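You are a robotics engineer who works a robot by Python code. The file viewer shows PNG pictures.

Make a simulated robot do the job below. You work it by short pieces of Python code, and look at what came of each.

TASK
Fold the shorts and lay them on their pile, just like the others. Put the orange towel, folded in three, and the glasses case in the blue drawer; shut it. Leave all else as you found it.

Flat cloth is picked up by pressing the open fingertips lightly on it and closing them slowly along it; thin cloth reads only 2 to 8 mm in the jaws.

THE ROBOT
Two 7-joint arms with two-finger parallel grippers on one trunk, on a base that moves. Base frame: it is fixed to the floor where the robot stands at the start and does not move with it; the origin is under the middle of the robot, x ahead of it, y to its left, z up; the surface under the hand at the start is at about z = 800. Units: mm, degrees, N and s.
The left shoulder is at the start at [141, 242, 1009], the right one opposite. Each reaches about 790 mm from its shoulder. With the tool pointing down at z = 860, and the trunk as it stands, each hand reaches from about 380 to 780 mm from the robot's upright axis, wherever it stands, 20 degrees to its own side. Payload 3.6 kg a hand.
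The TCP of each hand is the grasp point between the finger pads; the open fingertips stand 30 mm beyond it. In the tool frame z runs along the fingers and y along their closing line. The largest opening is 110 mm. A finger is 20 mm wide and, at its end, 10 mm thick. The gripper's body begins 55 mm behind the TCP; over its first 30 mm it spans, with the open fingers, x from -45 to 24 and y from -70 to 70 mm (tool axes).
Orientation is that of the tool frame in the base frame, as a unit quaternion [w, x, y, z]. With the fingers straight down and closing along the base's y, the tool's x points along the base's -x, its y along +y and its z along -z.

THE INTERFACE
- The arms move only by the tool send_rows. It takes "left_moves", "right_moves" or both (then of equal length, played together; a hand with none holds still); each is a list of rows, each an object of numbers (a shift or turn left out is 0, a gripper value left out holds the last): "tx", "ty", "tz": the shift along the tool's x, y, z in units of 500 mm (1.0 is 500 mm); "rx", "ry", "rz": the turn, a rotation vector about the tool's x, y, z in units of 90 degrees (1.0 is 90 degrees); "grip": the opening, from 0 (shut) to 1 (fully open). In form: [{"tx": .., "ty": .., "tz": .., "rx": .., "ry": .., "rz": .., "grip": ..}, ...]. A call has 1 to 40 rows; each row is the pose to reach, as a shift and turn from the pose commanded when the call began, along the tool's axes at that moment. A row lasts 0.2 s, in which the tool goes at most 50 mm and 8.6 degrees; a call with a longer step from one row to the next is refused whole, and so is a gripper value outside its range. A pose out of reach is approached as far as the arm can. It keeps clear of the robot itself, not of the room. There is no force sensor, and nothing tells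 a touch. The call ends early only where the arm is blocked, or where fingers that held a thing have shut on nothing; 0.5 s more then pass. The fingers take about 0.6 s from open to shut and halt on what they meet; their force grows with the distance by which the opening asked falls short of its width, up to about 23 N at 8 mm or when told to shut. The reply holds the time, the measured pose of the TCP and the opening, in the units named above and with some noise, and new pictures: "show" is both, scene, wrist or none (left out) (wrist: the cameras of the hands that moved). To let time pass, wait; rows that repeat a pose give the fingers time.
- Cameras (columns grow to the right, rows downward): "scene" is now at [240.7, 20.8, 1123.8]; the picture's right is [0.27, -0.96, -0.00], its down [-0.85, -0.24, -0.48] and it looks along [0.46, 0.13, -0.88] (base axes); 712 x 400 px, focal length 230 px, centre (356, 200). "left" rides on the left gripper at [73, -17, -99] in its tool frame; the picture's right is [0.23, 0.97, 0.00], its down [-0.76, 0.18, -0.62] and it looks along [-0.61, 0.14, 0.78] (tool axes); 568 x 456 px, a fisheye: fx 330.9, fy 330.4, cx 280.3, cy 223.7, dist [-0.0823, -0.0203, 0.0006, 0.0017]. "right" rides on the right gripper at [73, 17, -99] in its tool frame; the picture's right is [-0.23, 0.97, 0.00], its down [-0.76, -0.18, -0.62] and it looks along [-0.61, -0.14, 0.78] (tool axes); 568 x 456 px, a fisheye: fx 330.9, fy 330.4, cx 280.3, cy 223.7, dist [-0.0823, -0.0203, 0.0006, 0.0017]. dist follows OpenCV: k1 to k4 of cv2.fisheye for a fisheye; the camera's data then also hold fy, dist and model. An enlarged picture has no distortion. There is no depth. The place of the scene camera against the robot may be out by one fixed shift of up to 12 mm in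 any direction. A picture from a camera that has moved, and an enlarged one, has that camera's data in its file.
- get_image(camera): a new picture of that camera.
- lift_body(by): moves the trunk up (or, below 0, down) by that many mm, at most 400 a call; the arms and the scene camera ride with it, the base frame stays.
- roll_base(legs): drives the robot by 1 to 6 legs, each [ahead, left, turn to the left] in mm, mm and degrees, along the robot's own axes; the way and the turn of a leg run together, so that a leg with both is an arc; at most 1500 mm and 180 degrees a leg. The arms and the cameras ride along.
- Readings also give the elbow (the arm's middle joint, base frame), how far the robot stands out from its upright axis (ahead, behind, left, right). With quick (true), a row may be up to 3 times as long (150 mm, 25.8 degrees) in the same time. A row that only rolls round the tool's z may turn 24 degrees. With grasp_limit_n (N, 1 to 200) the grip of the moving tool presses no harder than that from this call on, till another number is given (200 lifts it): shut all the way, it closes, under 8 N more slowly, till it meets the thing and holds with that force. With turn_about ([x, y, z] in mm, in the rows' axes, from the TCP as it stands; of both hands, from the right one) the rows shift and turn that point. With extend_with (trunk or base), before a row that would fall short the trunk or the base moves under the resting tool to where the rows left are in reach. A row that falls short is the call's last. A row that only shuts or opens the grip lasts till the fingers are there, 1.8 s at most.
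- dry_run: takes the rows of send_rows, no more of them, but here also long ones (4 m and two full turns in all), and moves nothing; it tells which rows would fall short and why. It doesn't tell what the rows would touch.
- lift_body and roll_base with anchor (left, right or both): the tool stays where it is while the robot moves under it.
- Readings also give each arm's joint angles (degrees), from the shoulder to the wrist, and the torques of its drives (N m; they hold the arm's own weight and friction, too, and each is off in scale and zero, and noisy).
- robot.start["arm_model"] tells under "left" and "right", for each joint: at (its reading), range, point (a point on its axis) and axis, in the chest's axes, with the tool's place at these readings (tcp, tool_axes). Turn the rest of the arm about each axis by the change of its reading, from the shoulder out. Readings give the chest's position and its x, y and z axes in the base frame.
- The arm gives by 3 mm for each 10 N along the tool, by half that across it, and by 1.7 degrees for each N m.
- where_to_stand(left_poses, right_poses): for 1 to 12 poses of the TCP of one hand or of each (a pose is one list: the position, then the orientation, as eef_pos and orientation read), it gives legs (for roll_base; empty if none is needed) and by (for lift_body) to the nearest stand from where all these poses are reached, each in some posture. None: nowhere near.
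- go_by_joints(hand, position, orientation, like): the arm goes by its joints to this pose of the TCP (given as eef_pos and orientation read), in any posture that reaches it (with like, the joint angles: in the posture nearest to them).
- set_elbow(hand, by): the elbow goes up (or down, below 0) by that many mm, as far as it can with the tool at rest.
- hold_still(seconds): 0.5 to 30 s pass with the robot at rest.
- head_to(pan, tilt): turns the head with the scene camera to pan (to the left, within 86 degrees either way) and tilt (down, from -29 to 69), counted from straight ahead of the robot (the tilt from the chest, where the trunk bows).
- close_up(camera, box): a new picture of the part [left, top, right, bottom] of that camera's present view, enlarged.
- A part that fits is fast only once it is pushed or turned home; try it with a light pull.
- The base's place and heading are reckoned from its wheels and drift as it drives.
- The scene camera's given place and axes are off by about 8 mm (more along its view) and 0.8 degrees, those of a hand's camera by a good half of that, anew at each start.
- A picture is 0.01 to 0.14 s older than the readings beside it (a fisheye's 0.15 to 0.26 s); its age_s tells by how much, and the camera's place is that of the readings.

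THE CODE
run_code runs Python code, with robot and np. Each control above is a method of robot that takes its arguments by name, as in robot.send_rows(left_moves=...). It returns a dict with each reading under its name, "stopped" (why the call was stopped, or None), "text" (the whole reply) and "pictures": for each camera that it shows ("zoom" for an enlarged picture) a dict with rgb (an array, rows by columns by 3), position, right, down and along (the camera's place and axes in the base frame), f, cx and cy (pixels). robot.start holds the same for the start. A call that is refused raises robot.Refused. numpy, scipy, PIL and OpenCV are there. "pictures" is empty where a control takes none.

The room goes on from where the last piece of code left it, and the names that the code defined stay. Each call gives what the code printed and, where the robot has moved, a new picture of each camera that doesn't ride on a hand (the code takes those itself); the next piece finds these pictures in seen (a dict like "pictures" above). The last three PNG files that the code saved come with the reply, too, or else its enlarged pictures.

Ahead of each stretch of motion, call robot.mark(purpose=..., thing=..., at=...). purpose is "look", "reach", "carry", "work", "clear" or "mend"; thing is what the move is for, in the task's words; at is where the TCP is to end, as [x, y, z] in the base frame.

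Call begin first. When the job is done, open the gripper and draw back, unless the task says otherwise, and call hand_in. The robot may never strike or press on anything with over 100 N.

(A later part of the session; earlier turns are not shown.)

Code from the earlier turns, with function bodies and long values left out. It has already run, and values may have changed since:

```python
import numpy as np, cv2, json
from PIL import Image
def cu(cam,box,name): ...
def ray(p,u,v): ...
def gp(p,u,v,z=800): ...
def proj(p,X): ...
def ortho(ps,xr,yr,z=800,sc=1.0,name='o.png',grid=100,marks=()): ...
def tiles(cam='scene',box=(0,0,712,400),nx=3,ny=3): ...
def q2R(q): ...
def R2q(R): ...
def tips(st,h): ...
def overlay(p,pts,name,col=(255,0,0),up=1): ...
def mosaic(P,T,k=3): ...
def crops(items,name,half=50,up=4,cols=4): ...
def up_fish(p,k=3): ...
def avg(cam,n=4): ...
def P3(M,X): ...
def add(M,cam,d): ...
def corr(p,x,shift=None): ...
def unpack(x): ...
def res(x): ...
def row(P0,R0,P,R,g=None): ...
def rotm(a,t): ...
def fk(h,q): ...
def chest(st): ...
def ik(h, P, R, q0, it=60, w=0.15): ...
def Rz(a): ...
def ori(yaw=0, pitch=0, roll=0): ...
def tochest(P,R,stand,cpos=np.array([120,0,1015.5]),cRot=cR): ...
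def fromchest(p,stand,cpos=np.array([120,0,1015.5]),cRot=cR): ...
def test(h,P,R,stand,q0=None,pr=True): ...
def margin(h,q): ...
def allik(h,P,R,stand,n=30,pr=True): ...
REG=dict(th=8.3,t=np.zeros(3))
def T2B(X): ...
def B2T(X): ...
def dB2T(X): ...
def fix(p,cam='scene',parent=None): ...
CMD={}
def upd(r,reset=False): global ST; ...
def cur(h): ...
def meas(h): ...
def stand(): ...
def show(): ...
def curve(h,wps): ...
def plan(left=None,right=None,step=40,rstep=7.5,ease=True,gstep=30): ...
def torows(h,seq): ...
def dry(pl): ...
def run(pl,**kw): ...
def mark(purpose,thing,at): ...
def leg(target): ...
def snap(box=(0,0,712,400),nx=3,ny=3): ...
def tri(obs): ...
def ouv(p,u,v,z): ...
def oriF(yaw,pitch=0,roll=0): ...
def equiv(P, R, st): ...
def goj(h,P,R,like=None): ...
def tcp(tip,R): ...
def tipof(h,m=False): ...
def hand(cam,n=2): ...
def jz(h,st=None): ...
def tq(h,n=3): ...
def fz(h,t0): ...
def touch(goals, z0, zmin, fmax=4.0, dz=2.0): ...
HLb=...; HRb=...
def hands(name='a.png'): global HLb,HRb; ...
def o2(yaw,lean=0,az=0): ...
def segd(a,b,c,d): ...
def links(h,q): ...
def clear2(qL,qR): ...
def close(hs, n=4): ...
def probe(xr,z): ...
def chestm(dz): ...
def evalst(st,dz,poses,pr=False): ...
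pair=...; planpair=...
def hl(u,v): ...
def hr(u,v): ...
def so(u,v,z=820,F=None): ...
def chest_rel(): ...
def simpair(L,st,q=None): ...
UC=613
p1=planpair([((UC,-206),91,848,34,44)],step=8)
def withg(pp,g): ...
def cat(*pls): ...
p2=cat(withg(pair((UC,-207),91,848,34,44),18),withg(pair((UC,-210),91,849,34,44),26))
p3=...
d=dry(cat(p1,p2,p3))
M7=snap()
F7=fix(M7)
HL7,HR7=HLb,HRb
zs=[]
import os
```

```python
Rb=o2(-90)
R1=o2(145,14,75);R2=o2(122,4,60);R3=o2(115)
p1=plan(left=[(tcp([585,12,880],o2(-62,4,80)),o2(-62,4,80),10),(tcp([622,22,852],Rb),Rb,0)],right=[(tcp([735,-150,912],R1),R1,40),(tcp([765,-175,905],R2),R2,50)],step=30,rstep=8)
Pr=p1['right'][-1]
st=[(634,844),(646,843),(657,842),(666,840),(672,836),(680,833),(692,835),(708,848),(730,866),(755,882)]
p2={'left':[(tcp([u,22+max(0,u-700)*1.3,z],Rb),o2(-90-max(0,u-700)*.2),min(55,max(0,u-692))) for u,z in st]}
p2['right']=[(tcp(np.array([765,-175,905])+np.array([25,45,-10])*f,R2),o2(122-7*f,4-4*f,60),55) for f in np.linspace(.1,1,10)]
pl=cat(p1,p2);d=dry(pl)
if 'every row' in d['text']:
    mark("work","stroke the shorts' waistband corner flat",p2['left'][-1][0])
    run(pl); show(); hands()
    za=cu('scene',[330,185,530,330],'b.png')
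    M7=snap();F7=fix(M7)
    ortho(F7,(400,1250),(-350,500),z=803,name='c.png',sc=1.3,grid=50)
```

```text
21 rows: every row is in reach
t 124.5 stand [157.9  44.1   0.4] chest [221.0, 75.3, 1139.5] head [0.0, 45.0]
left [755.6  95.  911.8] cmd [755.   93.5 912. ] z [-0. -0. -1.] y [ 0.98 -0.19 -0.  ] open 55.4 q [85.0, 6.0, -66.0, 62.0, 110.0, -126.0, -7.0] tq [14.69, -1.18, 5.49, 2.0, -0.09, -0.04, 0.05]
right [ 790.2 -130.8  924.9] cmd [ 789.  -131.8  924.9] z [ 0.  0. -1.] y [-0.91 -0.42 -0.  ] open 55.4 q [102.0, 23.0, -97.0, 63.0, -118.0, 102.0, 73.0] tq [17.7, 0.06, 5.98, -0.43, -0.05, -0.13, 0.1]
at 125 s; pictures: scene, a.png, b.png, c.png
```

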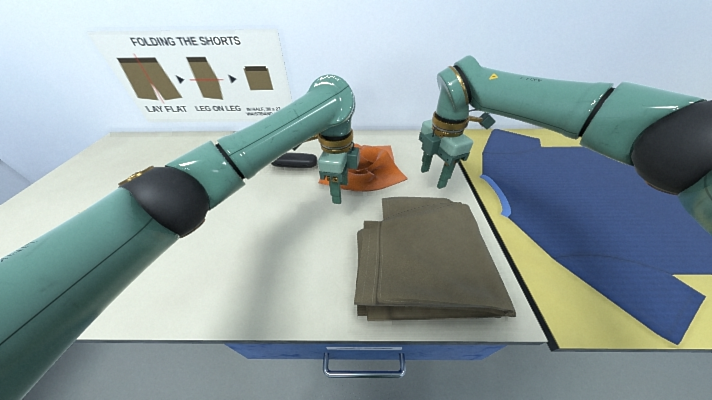

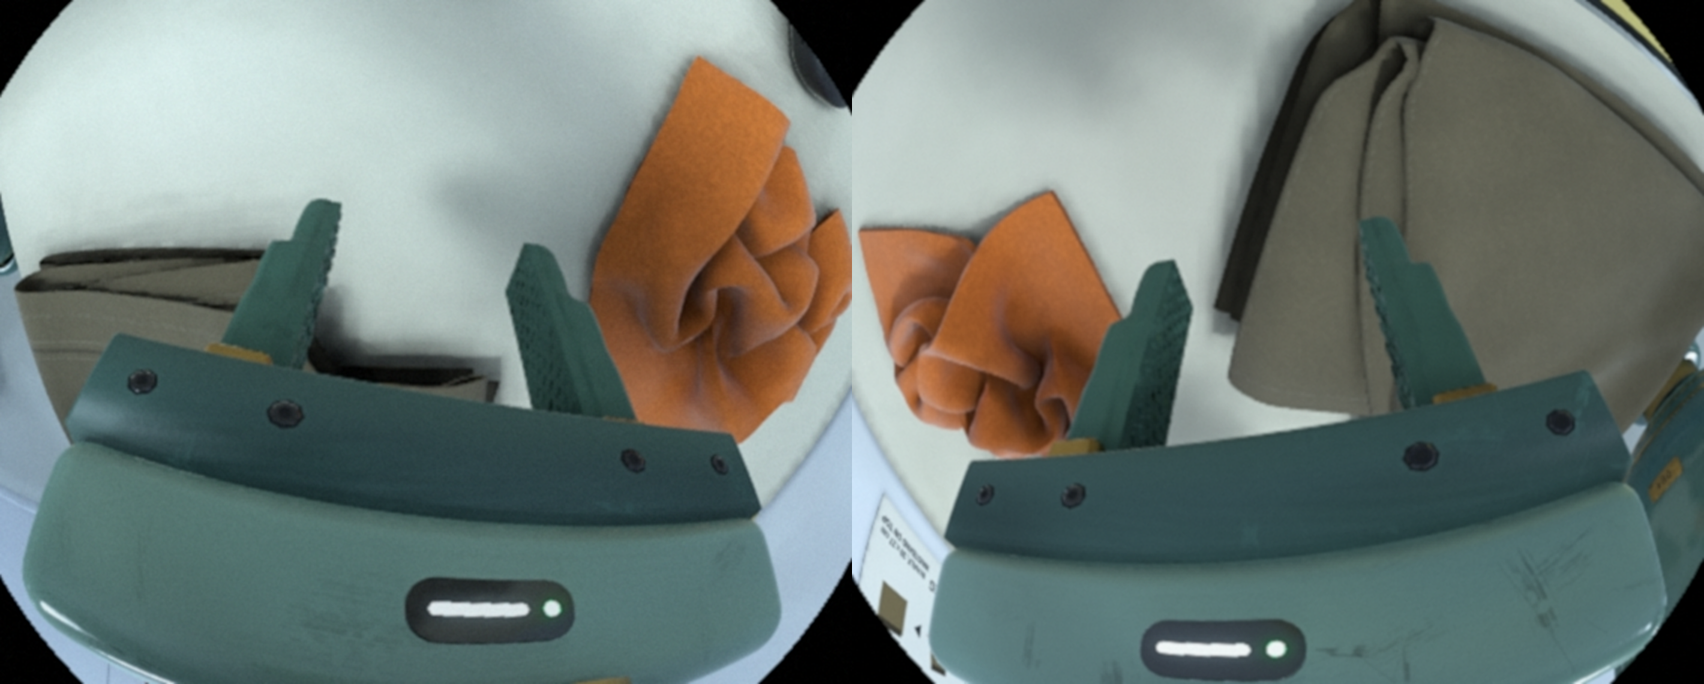

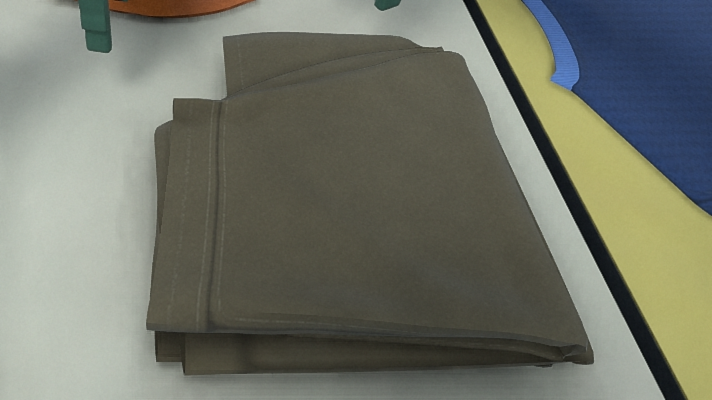

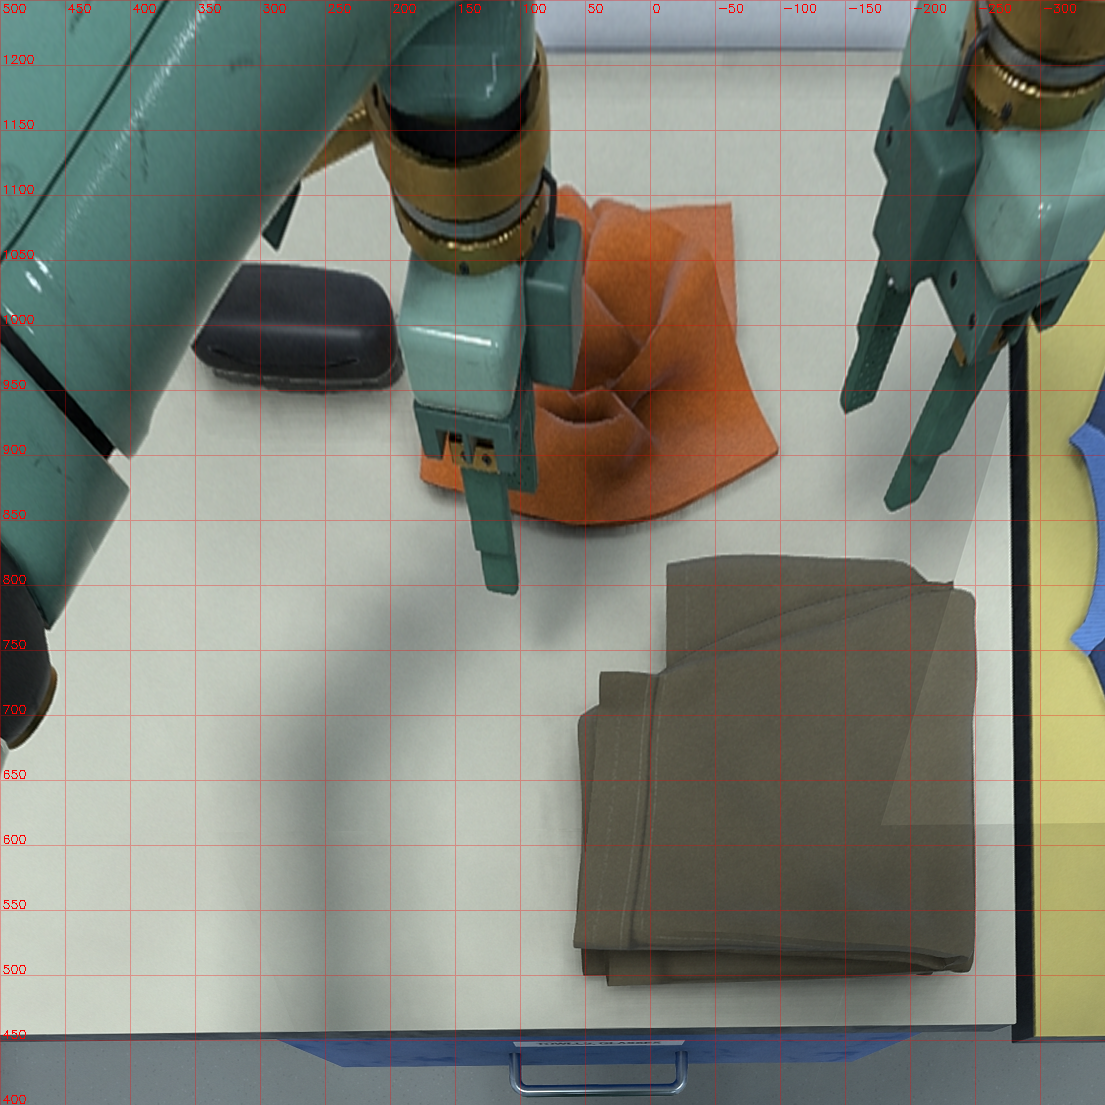

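```python
mark("reach","the orange towel's near corners",cur('right')[0])
upd(robot.lift_body(by=-165,anchor='both'),True); show()
M8=snap();F8=fix(M8);hands()
def sbs(items,name,gam=1.):
    ims=[]
    for it in items:
        ortho(*it[:3],**it[3],name='t_.png'); ims.append(np.array(Image.open('t_.png')))
    os.remove('t_.png')
    Image.fromarray((255*(np.hstack(ims)/255.)**gam).astype(np.uint8)).save(name)
kw=dict(z=803,sc=2,grid=25)
sbs([(F8,(800,1130),(-140,240),kw),(HLb,(800,1130),(0,240),kw),(HRb,(800,1130),(-140,60),kw)],'b.png')
print(F8['position'],HLb['position'],HRb['position'])
```

```text
t 127.7 stand [157.9  44.1   0.4] chest [292.0, 86.4, 975.6] head [0.0, 45.0]
left [755.1  94.8 912.1] cmd [755.1  94.8 912.1] z [-0. -0. -1.] y [ 0.98 -0.19 -0.  ] open 55.4 q [119.0, 14.0, -73.0, 80.0, 147.0, -140.0, 20.0] tq [13.09, -0.38, 6.98, -0.36, -0.06, -0.05, -0.01]
right [ 789.3 -131.   925.7] cmd [ 789.3 -131.   925.7] z [ 0.  0. -1.] y [-0.91 -0.42 -0.  ] open 55.4 q [134.0, 31.0, -94.0, 81.0, -116.0, 122.0, 74.0] tq [14.73, -1.35, 5.92, -2.22, -0.05, -0.15, 0.04]
[ 441.12   46.8  1094.5 ] [ 751.39  170.19 1014.7 ] [ 803.69 -207.86 1025.05]
at 128 s; pictures: scene, a.png, b.png
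```

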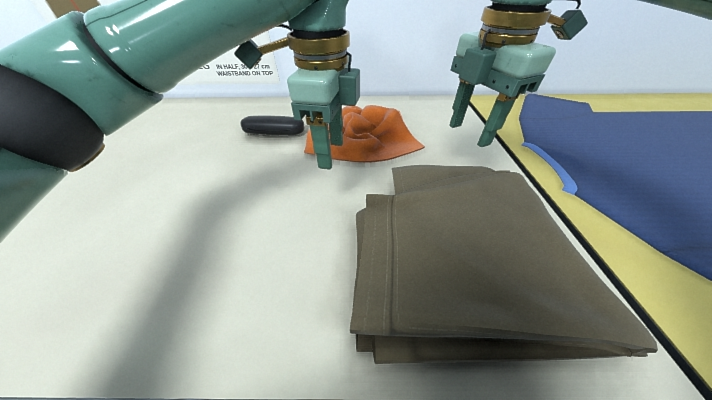

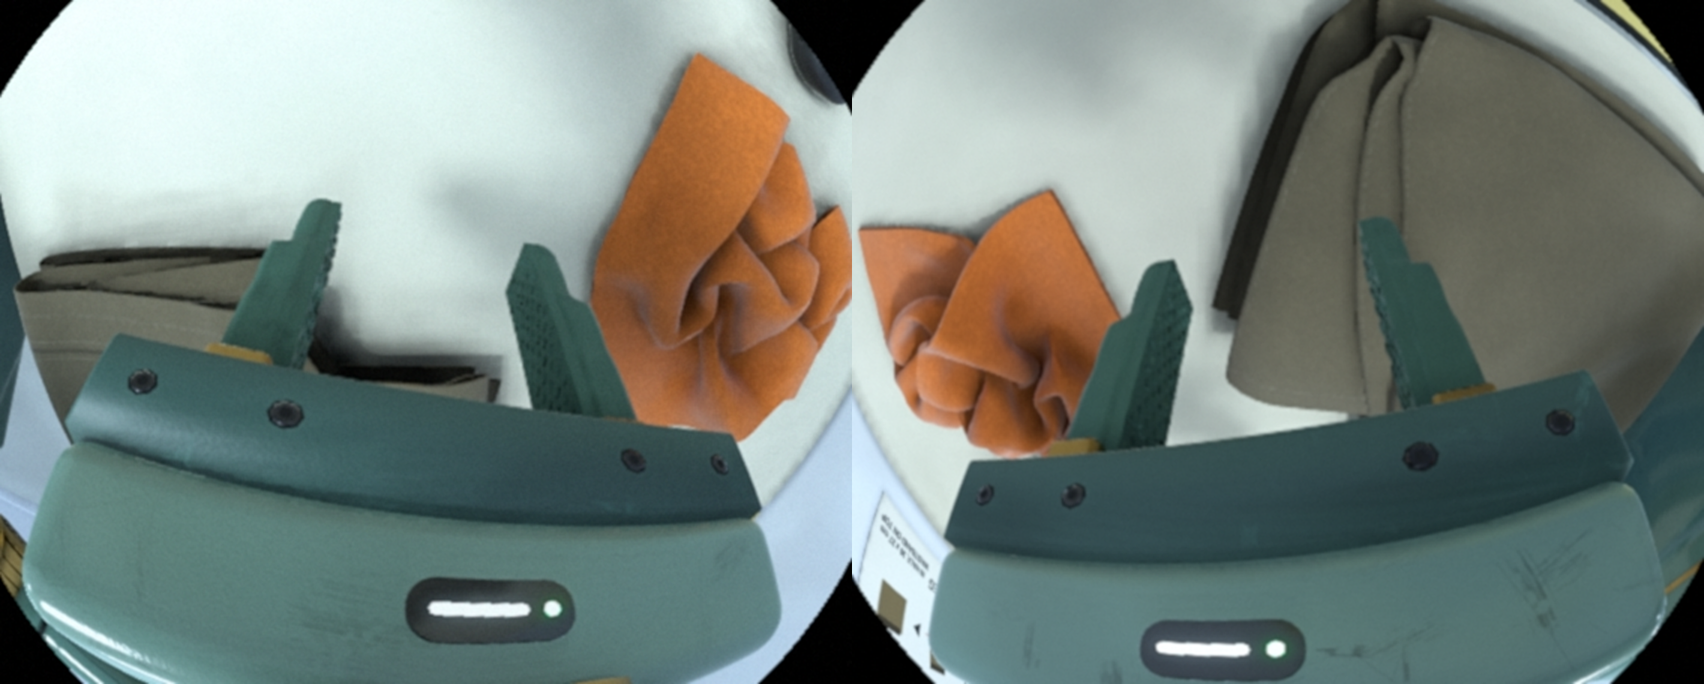

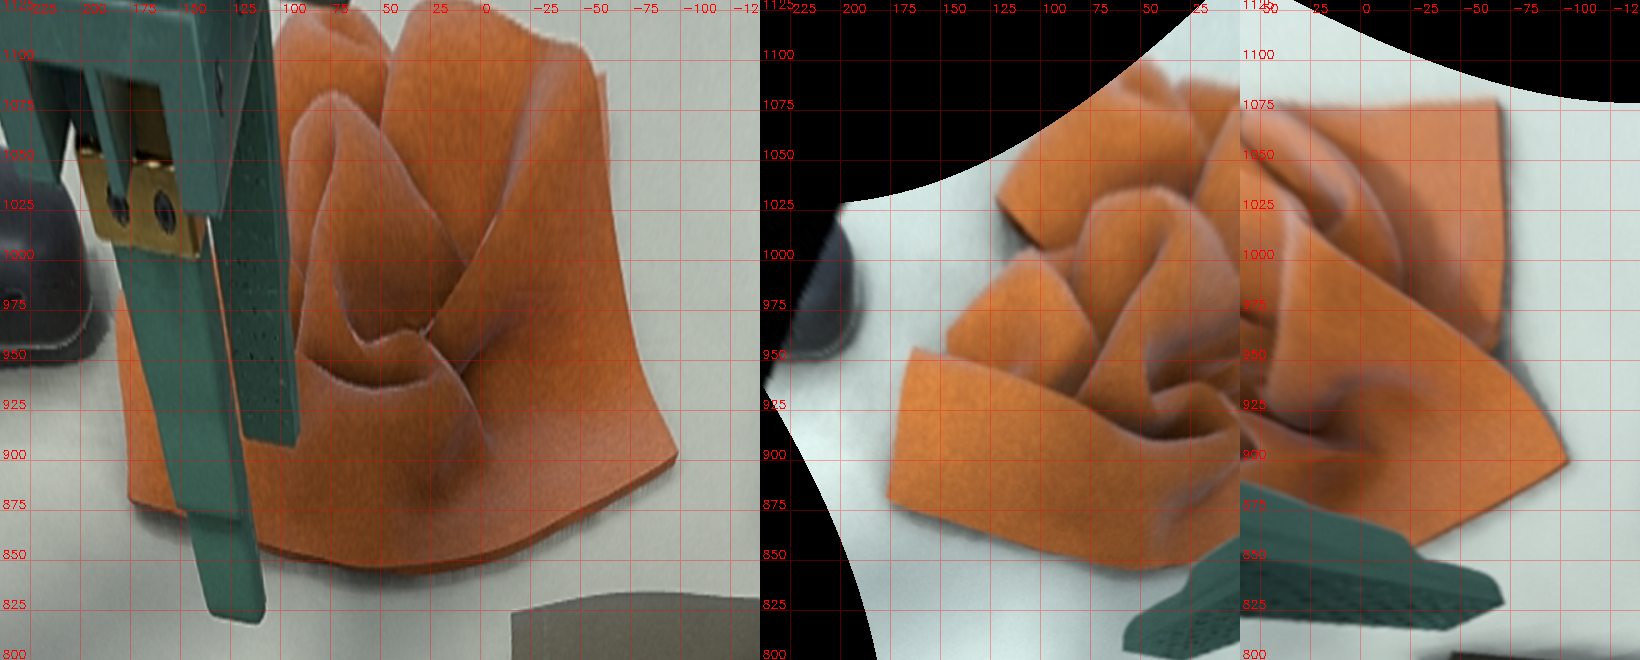

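```python
RL=o2(-107);RR=o2(119)
pl=plan(left=[(tcp([870,138,850],RL),RL,46),(tcp([890,146,808],RL),RL,46)],right=[(tcp([888,-80,855],RR),RR,46),(tcp([905,-71,808],RR),RR,46)],step=28)
d=dry(pl)
if 'every row' in d['text']:
    mark("reach","the orange towel's near corners",tcp([905,-71,801],RR))
    run(pl)
    zz=touch({'left':(890,146,RL,46),'right':(905,-71,RR,46)},{'left':806,'right':806},{'left':795,'right':795},dz=3.5,fmax=3.5)
    hands('b.png')
    mark("work","pinch the orange towel's corners",cur('right')[0])
    close(['left','right'],5); show(); hands()
```

```text
8 rows: every row is in reach
left z 802.5 lag 3.9 F 4.5
right z 802.5 lag 0.3 F 0.2
right z 799.0 lag -0.2 F 2.3
right z 795.5 lag 2.5 F 6.8
t 139.4 stand [157.9  44.1   0.4] chest [291.2, 86.2, 975.4] head [0.0, 45.0]
left [890.  146.1 836.6] cmd [890.  146.  832.6] z [ 0.01 -0.   -1.  ] y [ 0.96 -0.29  0.01] open 6.5 q [111.0, 0.0, -62.0, 34.0, 112.0, -129.0, -31.0] tq [11.31, -0.33, 2.37, 0.94, 0.18, -0.19, 0.03]
right [905.1 -71.4 828.2] cmd [905.  -71.  825.6] z [ 0. -0. -1.] y [-0.88 -0.48 -0.  ] open 6.5 q [120.0, -0.0, -100.0, 24.0, -115.0, 113.0, 49.0] tq [15.07, 0.01, 2.18, -1.19, -0.08, -0.19, 0.06]
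at 139 s; pictures: scene, b.png, a.png
```

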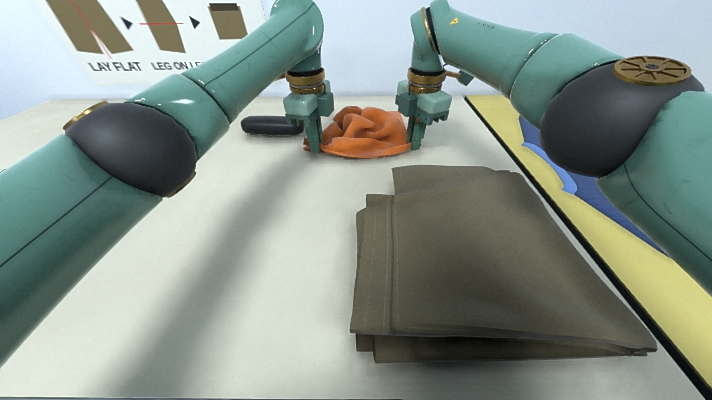

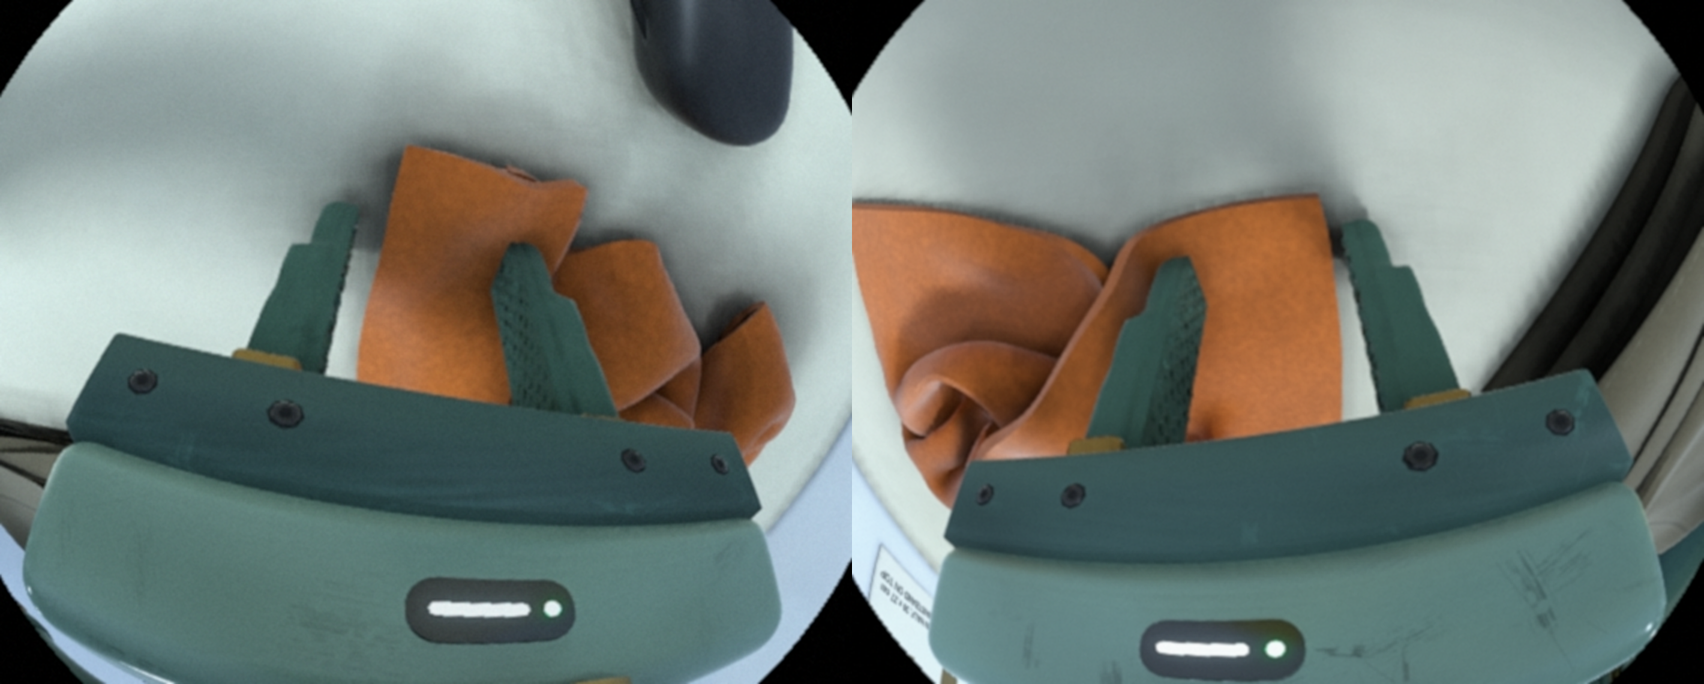

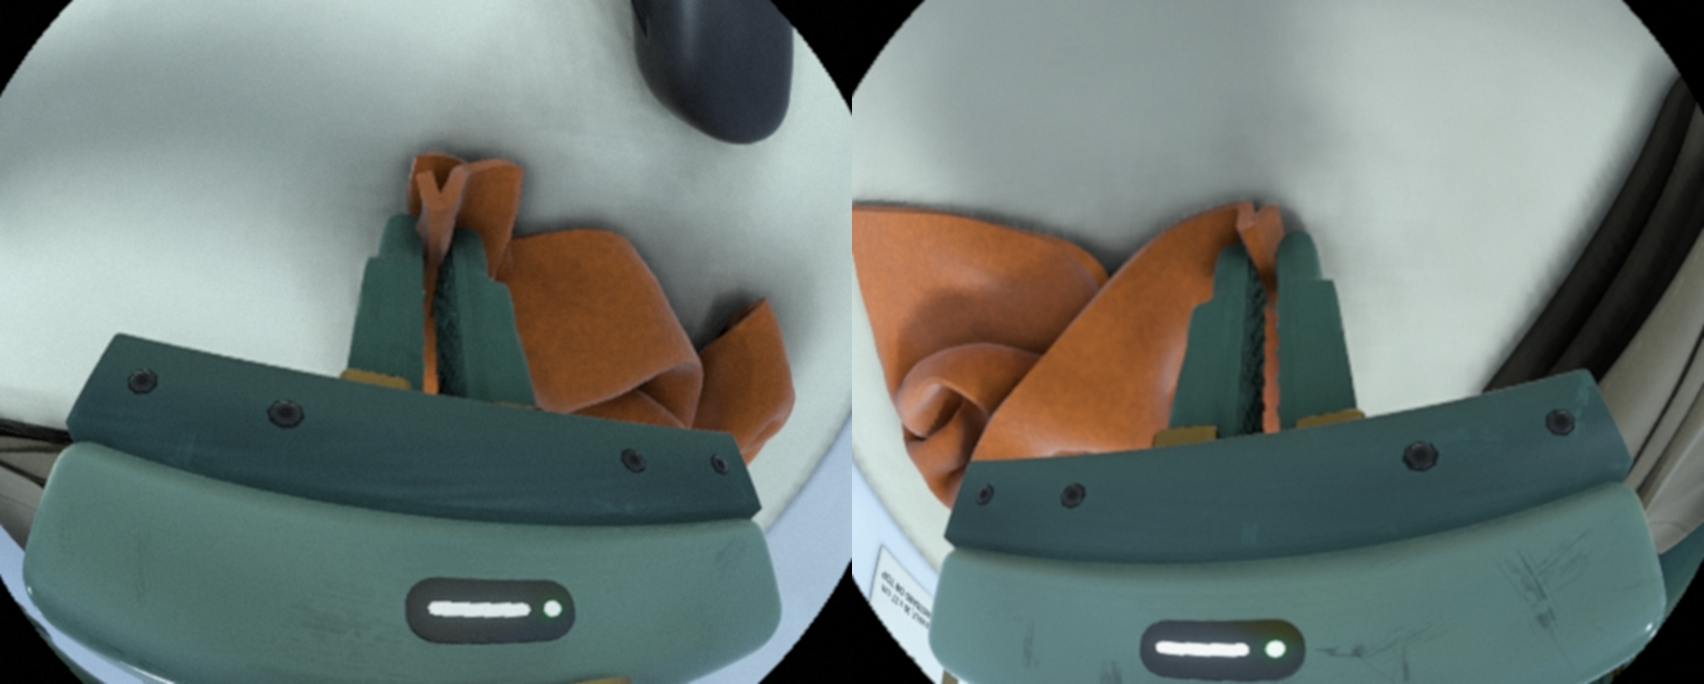

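```python
def tw(u,vc,z,lean=0,half=121,yl=0,yr=0,ang=0):
    # both hands on an edge that runs across; lean>0: fingers point away from the robot
    e=Rz(ang)@np.array([0,1.,0]);c=np.array([u,vc,z],float)
    RL_=o2(-90+yl+ang,lean,ang);RR_=o2(90+yr+ang,lean,ang)
    return (tcp(c+half*e,RL_),RL_),(tcp(c-half*e,RR_),RR_)
def plantw(L,**kw):
    ps=[tw(*a) for a in L]; return plan(left=[p[0] for p in ps],right=[p[1] for p in ps],**kw)
pl=plantw([(892,38,860,8,113,-11,18),(885,42,960,25,120,-2,4),(880,48,1100,48,121),(875,55,1250,68,121)],step=38,rstep=7)
d=dry(pl)
if 'every row' in d['text']:
    mark("work","shake out the orange towel",pl['right'][-1][0])
    run(pl); upd(robot.head_to(pan=0,tilt=0)); show(); hands()
```

```text
14 rows: every row is in reach
t 144.3 stand [157.9  44.1   0.4] chest [292.3, 86.5, 975.0] head [0.0, -0.1]
left [ 847.6  175.9 1260.7] cmd [ 847.2  176.  1261.2] z [ 0.93  0.   -0.38] y [0.38 0.   0.93] open 4.7 q [139.0, 15.0, -53.0, 72.0, 84.0, -116.0, -10.0] tq [12.29, 0.75, 5.01, -0.61, -0.95, -0.24, 0.02]
right [ 848.   -65.  1259.3] cmd [ 847.2  -66.  1261.2] z [ 0.93  0.   -0.38] y [-0.38 -0.   -0.93] open 4.3 q [155.0, 20.0, -83.0, 71.0, -142.0, 97.0, 113.0] tq [13.26, 1.18, 4.42, -3.13, -1.1, -0.72, 0.03]
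at 146 s; pictures: scene, a.png
```

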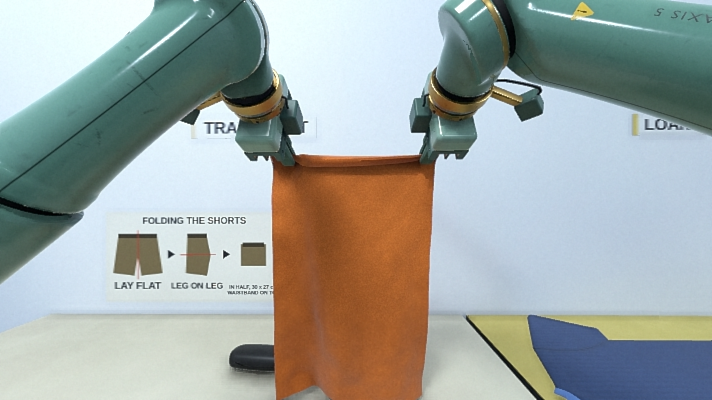

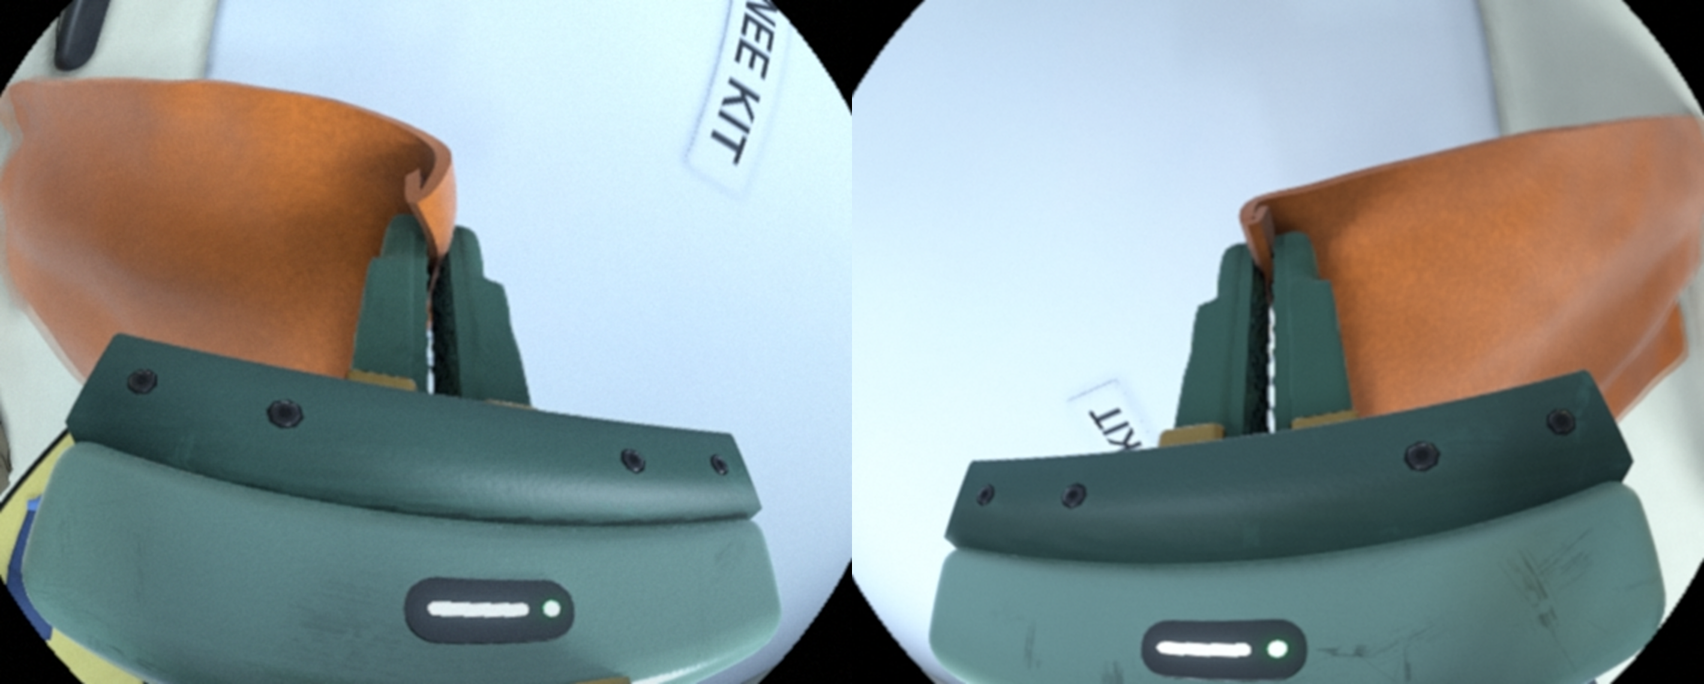

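```python
mark("look","the orange towel's lower end",cur('right')[0])
upd(robot.head_to(pan=0,tilt=22)); show()
M9=snap();F9=fix(M9)
def gpu(p,u,v,U):
    d=ray(p,u,v);o=p['position'];return o+d*(U-o[0])/d[0]
def frontal(p,U,vr,zr,name,sc=1.5):
    H=int((zr[1]-zr[0])*sc);W=int((vr[1]-vr[0])*sc)
    zs=zr[1]-(np.arange(H)+.5)/sc; vs=vr[1]-(np.arange(W)+.5)/sc
    X=np.stack(np.broadcast_arrays(np.array(float(U)),vs[None,:],zs[:,None]),-1)
    uv=proj(p,X).astype(np.float32); im=cv2.remap(p['rgb'],uv[...,0],uv[...,1],cv2.INTER_CUBIC)
    for z in range(int(zr[0])//50*50+50,int(zr[1]),50):
        y=int((zr[1]-z)*sc);cv2.line(im,(0,y),(W,y),(255,0,0),1);cv2.putText(im,str(z),(2,y-2),0,.4,(255,0,0),1)
    for v in range(int(vr[0])//50*50+50,int(vr[1]),50):
        x=int((vr[1]-v)*sc);cv2.line(im,(x,0),(x,H),(255,0,0),1);cv2.putText(im,str(v),(x+2,12),0,.4,(255,0,0),1)
    Image.fromarray(im).save(name)
frontal(F9,880,(-200,300),(740,1300),'a.png')
z=cu('scene',[230,220,470,350],'b.png')
```

```text
t 147.1 stand [157.9  44.1   0.4] chest [292.3, 86.5, 975.0] head [0.0, 21.9]
left [ 847.6  175.9 1260.6] cmd [ 847.2  176.  1261.2] z [ 0.93  0.   -0.38] y [0.38 0.   0.93] open 4.7 q [139.0, 15.0, -53.0, 72.0, 84.0, -116.0, -10.0] tq [12.19, 0.91, 5.01, -0.56, -0.95, -0.22, 0.02]
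right [ 848.   -64.9 1259.3] cmd [ 847.2  -66.  1261.2] z [ 0.93  0.   -0.38] y [-0.38 -0.   -0.93] open 4.3 q [155.0, 20.0, -83.0, 71.0, -142.0, 97.0, 113.0] tq [13.26, 1.3, 4.59, -3.16, -1.1, -0.76, 0.06]
at 149 s; pictures: scene, a.png, b.png
```

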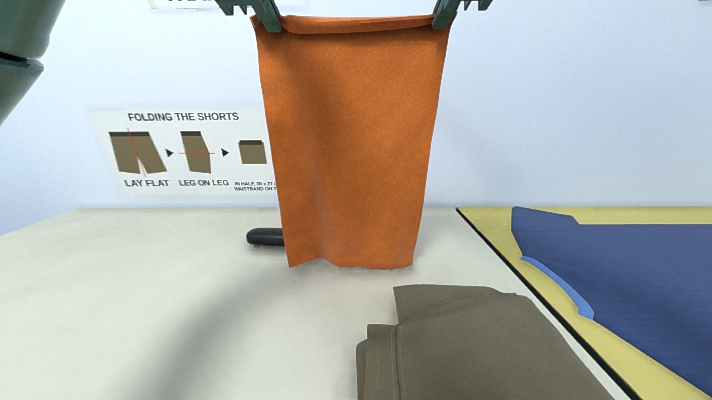

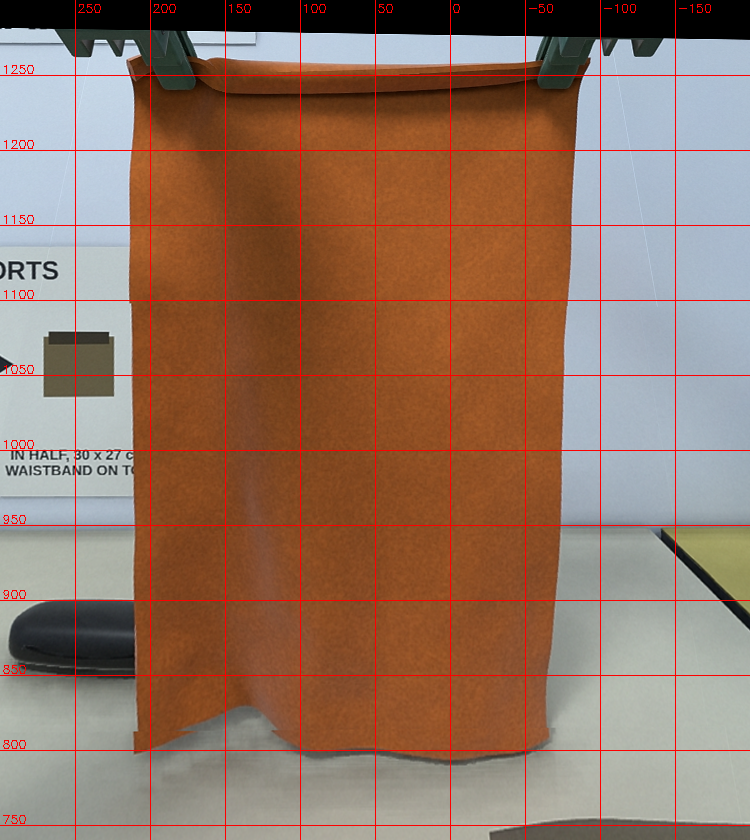

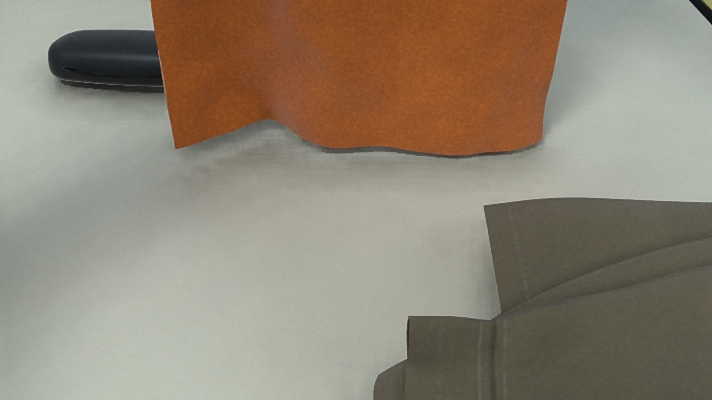

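```python
pl=plantw([(878,55,1290,72,121)],step=20)
d=dry(pl)
if 'every row' in d['text']:
    mark("carry","the orange towel, to the free table",[800,230,1300])
    run(pl)
    upd(robot.roll_base(legs=[leg((80,345,0.9))]),True); show()
    M9=snap();F9=fix(M9)
    print(tipof('left'),tipof('right'))
    frontal(F9,tipof('left')[0]+5,(100,600),(740,1300),'a.png')
    ortho(F9,(400,1250),(-100,900),z=799,name='c.png',sc=1.1,grid=50)
    hands('b.png')
```

```text
2 rows: every row is in reach
t 153.0 stand [ 77.  348.    0.9] chest [166.9, 378.5, 975.1] head [0.0, 21.9]
left [ 766.5  487.7 1298.1] cmd [ 766.5  487.7 1298.1] z [ 0.95  0.01 -0.31] y [0.31 0.   0.95] open 4.7 q [142.0, 13.0, -52.0, 66.0, 79.0, -111.0, -17.0] tq [12.13, 1.06, 4.52, -0.6, -1.01, -0.21, 0.05]
right [ 769.7  246.6 1297.4] cmd [ 769.7  246.6 1297.4] z [ 0.95  0.01 -0.31] y [-0.31 -0.   -0.95] open 4.3 q [157.0, 17.0, -82.0, 65.0, -143.0, 94.0, 110.0] tq [12.59, 2.07, 3.79, -3.45, -1.07, -0.86, 0.0]
[ 795.02  487.87 1288.71] [ 798.16  246.99 1288.05]
at 155 s; pictures: scene, a.png, c.png, b.png
```

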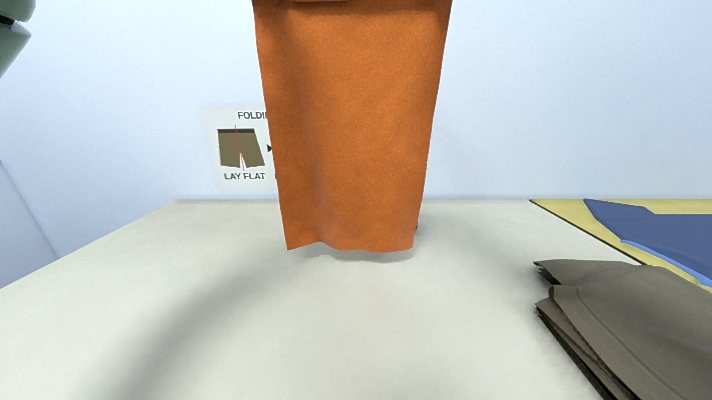

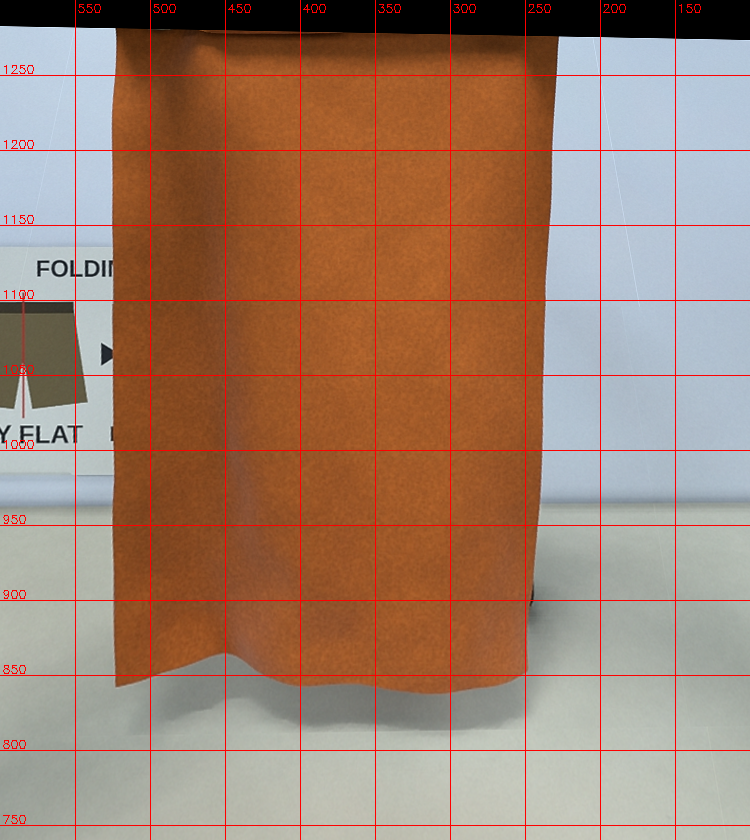

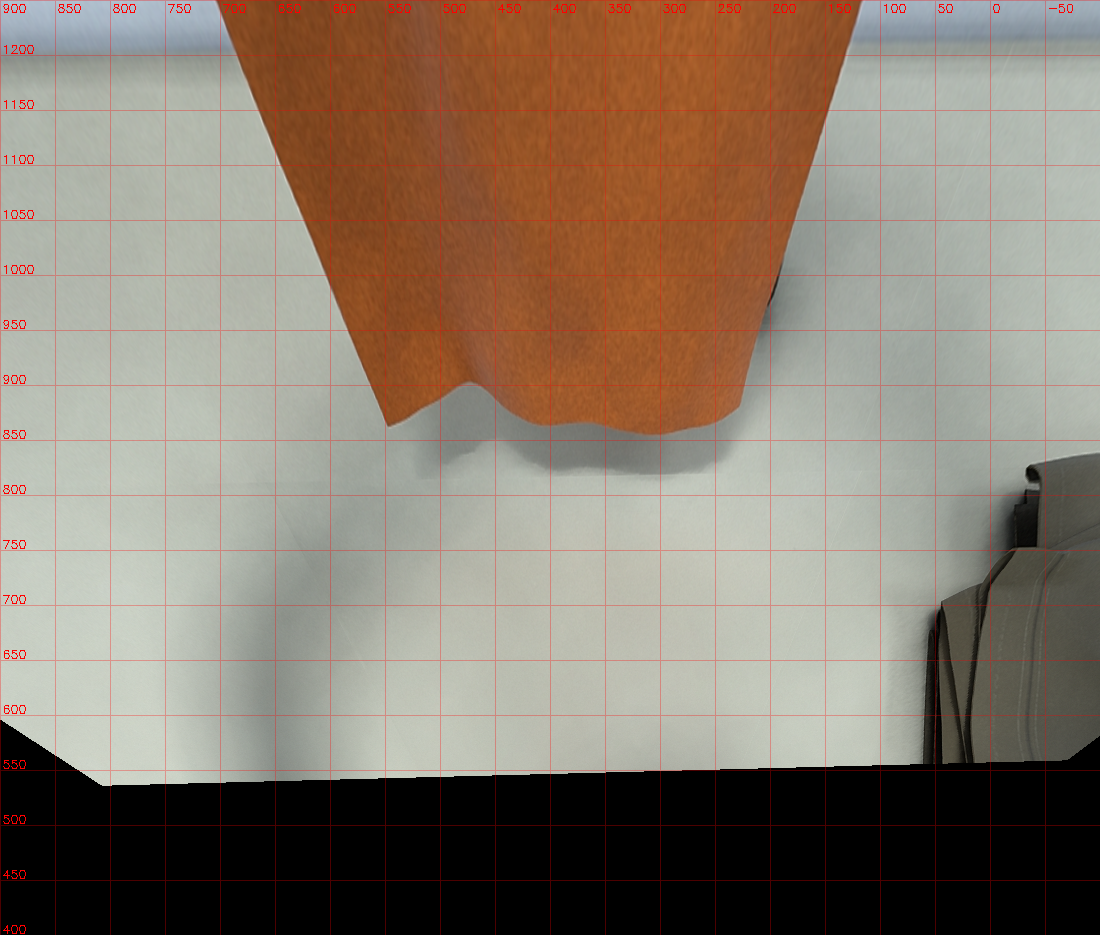

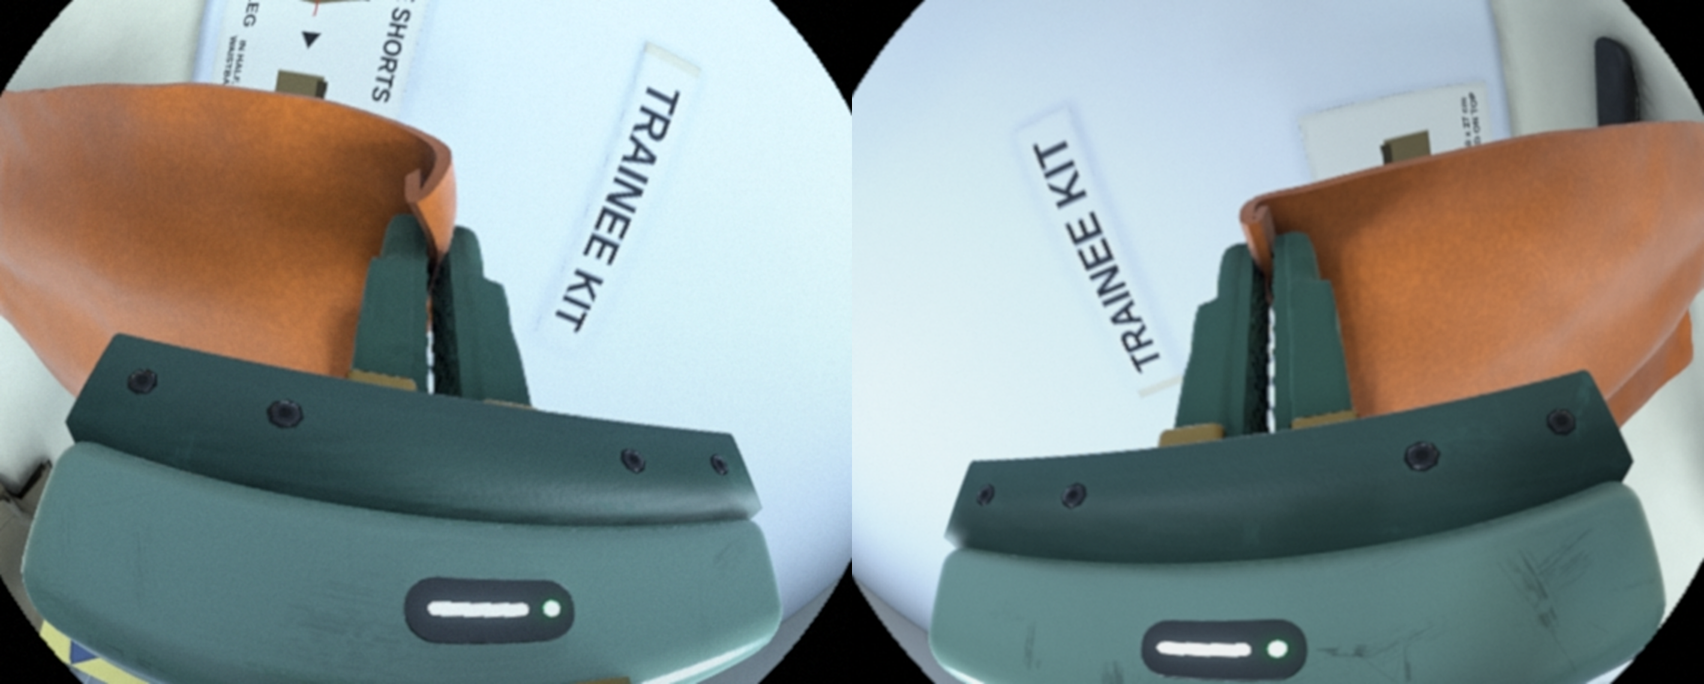

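```python
VC=367.5;AN=0.9
def T_(u,z,lean,half=121): return (u,VC+(u-797)*np.tan(np.radians(AN)),z,lean,half,0,0,AN)
pa=plantw([T_(858,1280,78)],step=22,ease=False)
save={h:list(CMD[h]) for h in CMD}
for h in pa: CMD[h]=[T2B(pa[h][-1][0]),Rz(REG['th'])@pa[h][-1][1],0]
pb=plantw([T_(800,1255,70),T_(735,1215,58),T_(665,1140,42),T_(590,1040,20),T_(520,945,2)],step=42,rstep=7.5)
CMD.update(save)
pl=cat(pa,pb);d=dry(pl)
if 'every row' in d['text']:
    mark("work","lay the orange towel flat",pl['right'][-1][0])
    run(pl); upd(robot.head_to(pan=0,tilt=48)); show()
    M9=snap();F9=fix(M9)
    ortho(F9,(400,1100),(0,750),z=803,name='c.png',sc=1.4,grid=50)
    hands('b.png')
```

```text
15 rows: every row is in reach
t 160.4 stand [ 77.  348.    0.9] chest [166.9, 378.7, 974.7] head [0.0, 48.1]
left [516.8 483.9 975.1] cmd [517.1 484.1 975. ] z [ 0.04 -0.   -1.  ] y [1.   0.02 0.04] open 4.3 q [143.0, 37.0, -83.0, 119.0, 164.0, -123.0, 38.0] tq [9.04, -0.88, 5.85, -2.58, 0.03, -0.07, 0.02]
right [519.9 241.9 975.4] cmd [520.9 242.1 975. ] z [ 0.04  0.   -1.  ] y [-1.   -0.02 -0.04] open 4.3 q [137.0, 34.0, -76.0, 118.0, -109.0, 130.0, 133.0] tq [11.35, -0.61, 5.64, -2.95, 0.07, 0.07, 0.07]
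at 160 s; pictures: scene, c.png, b.png
```

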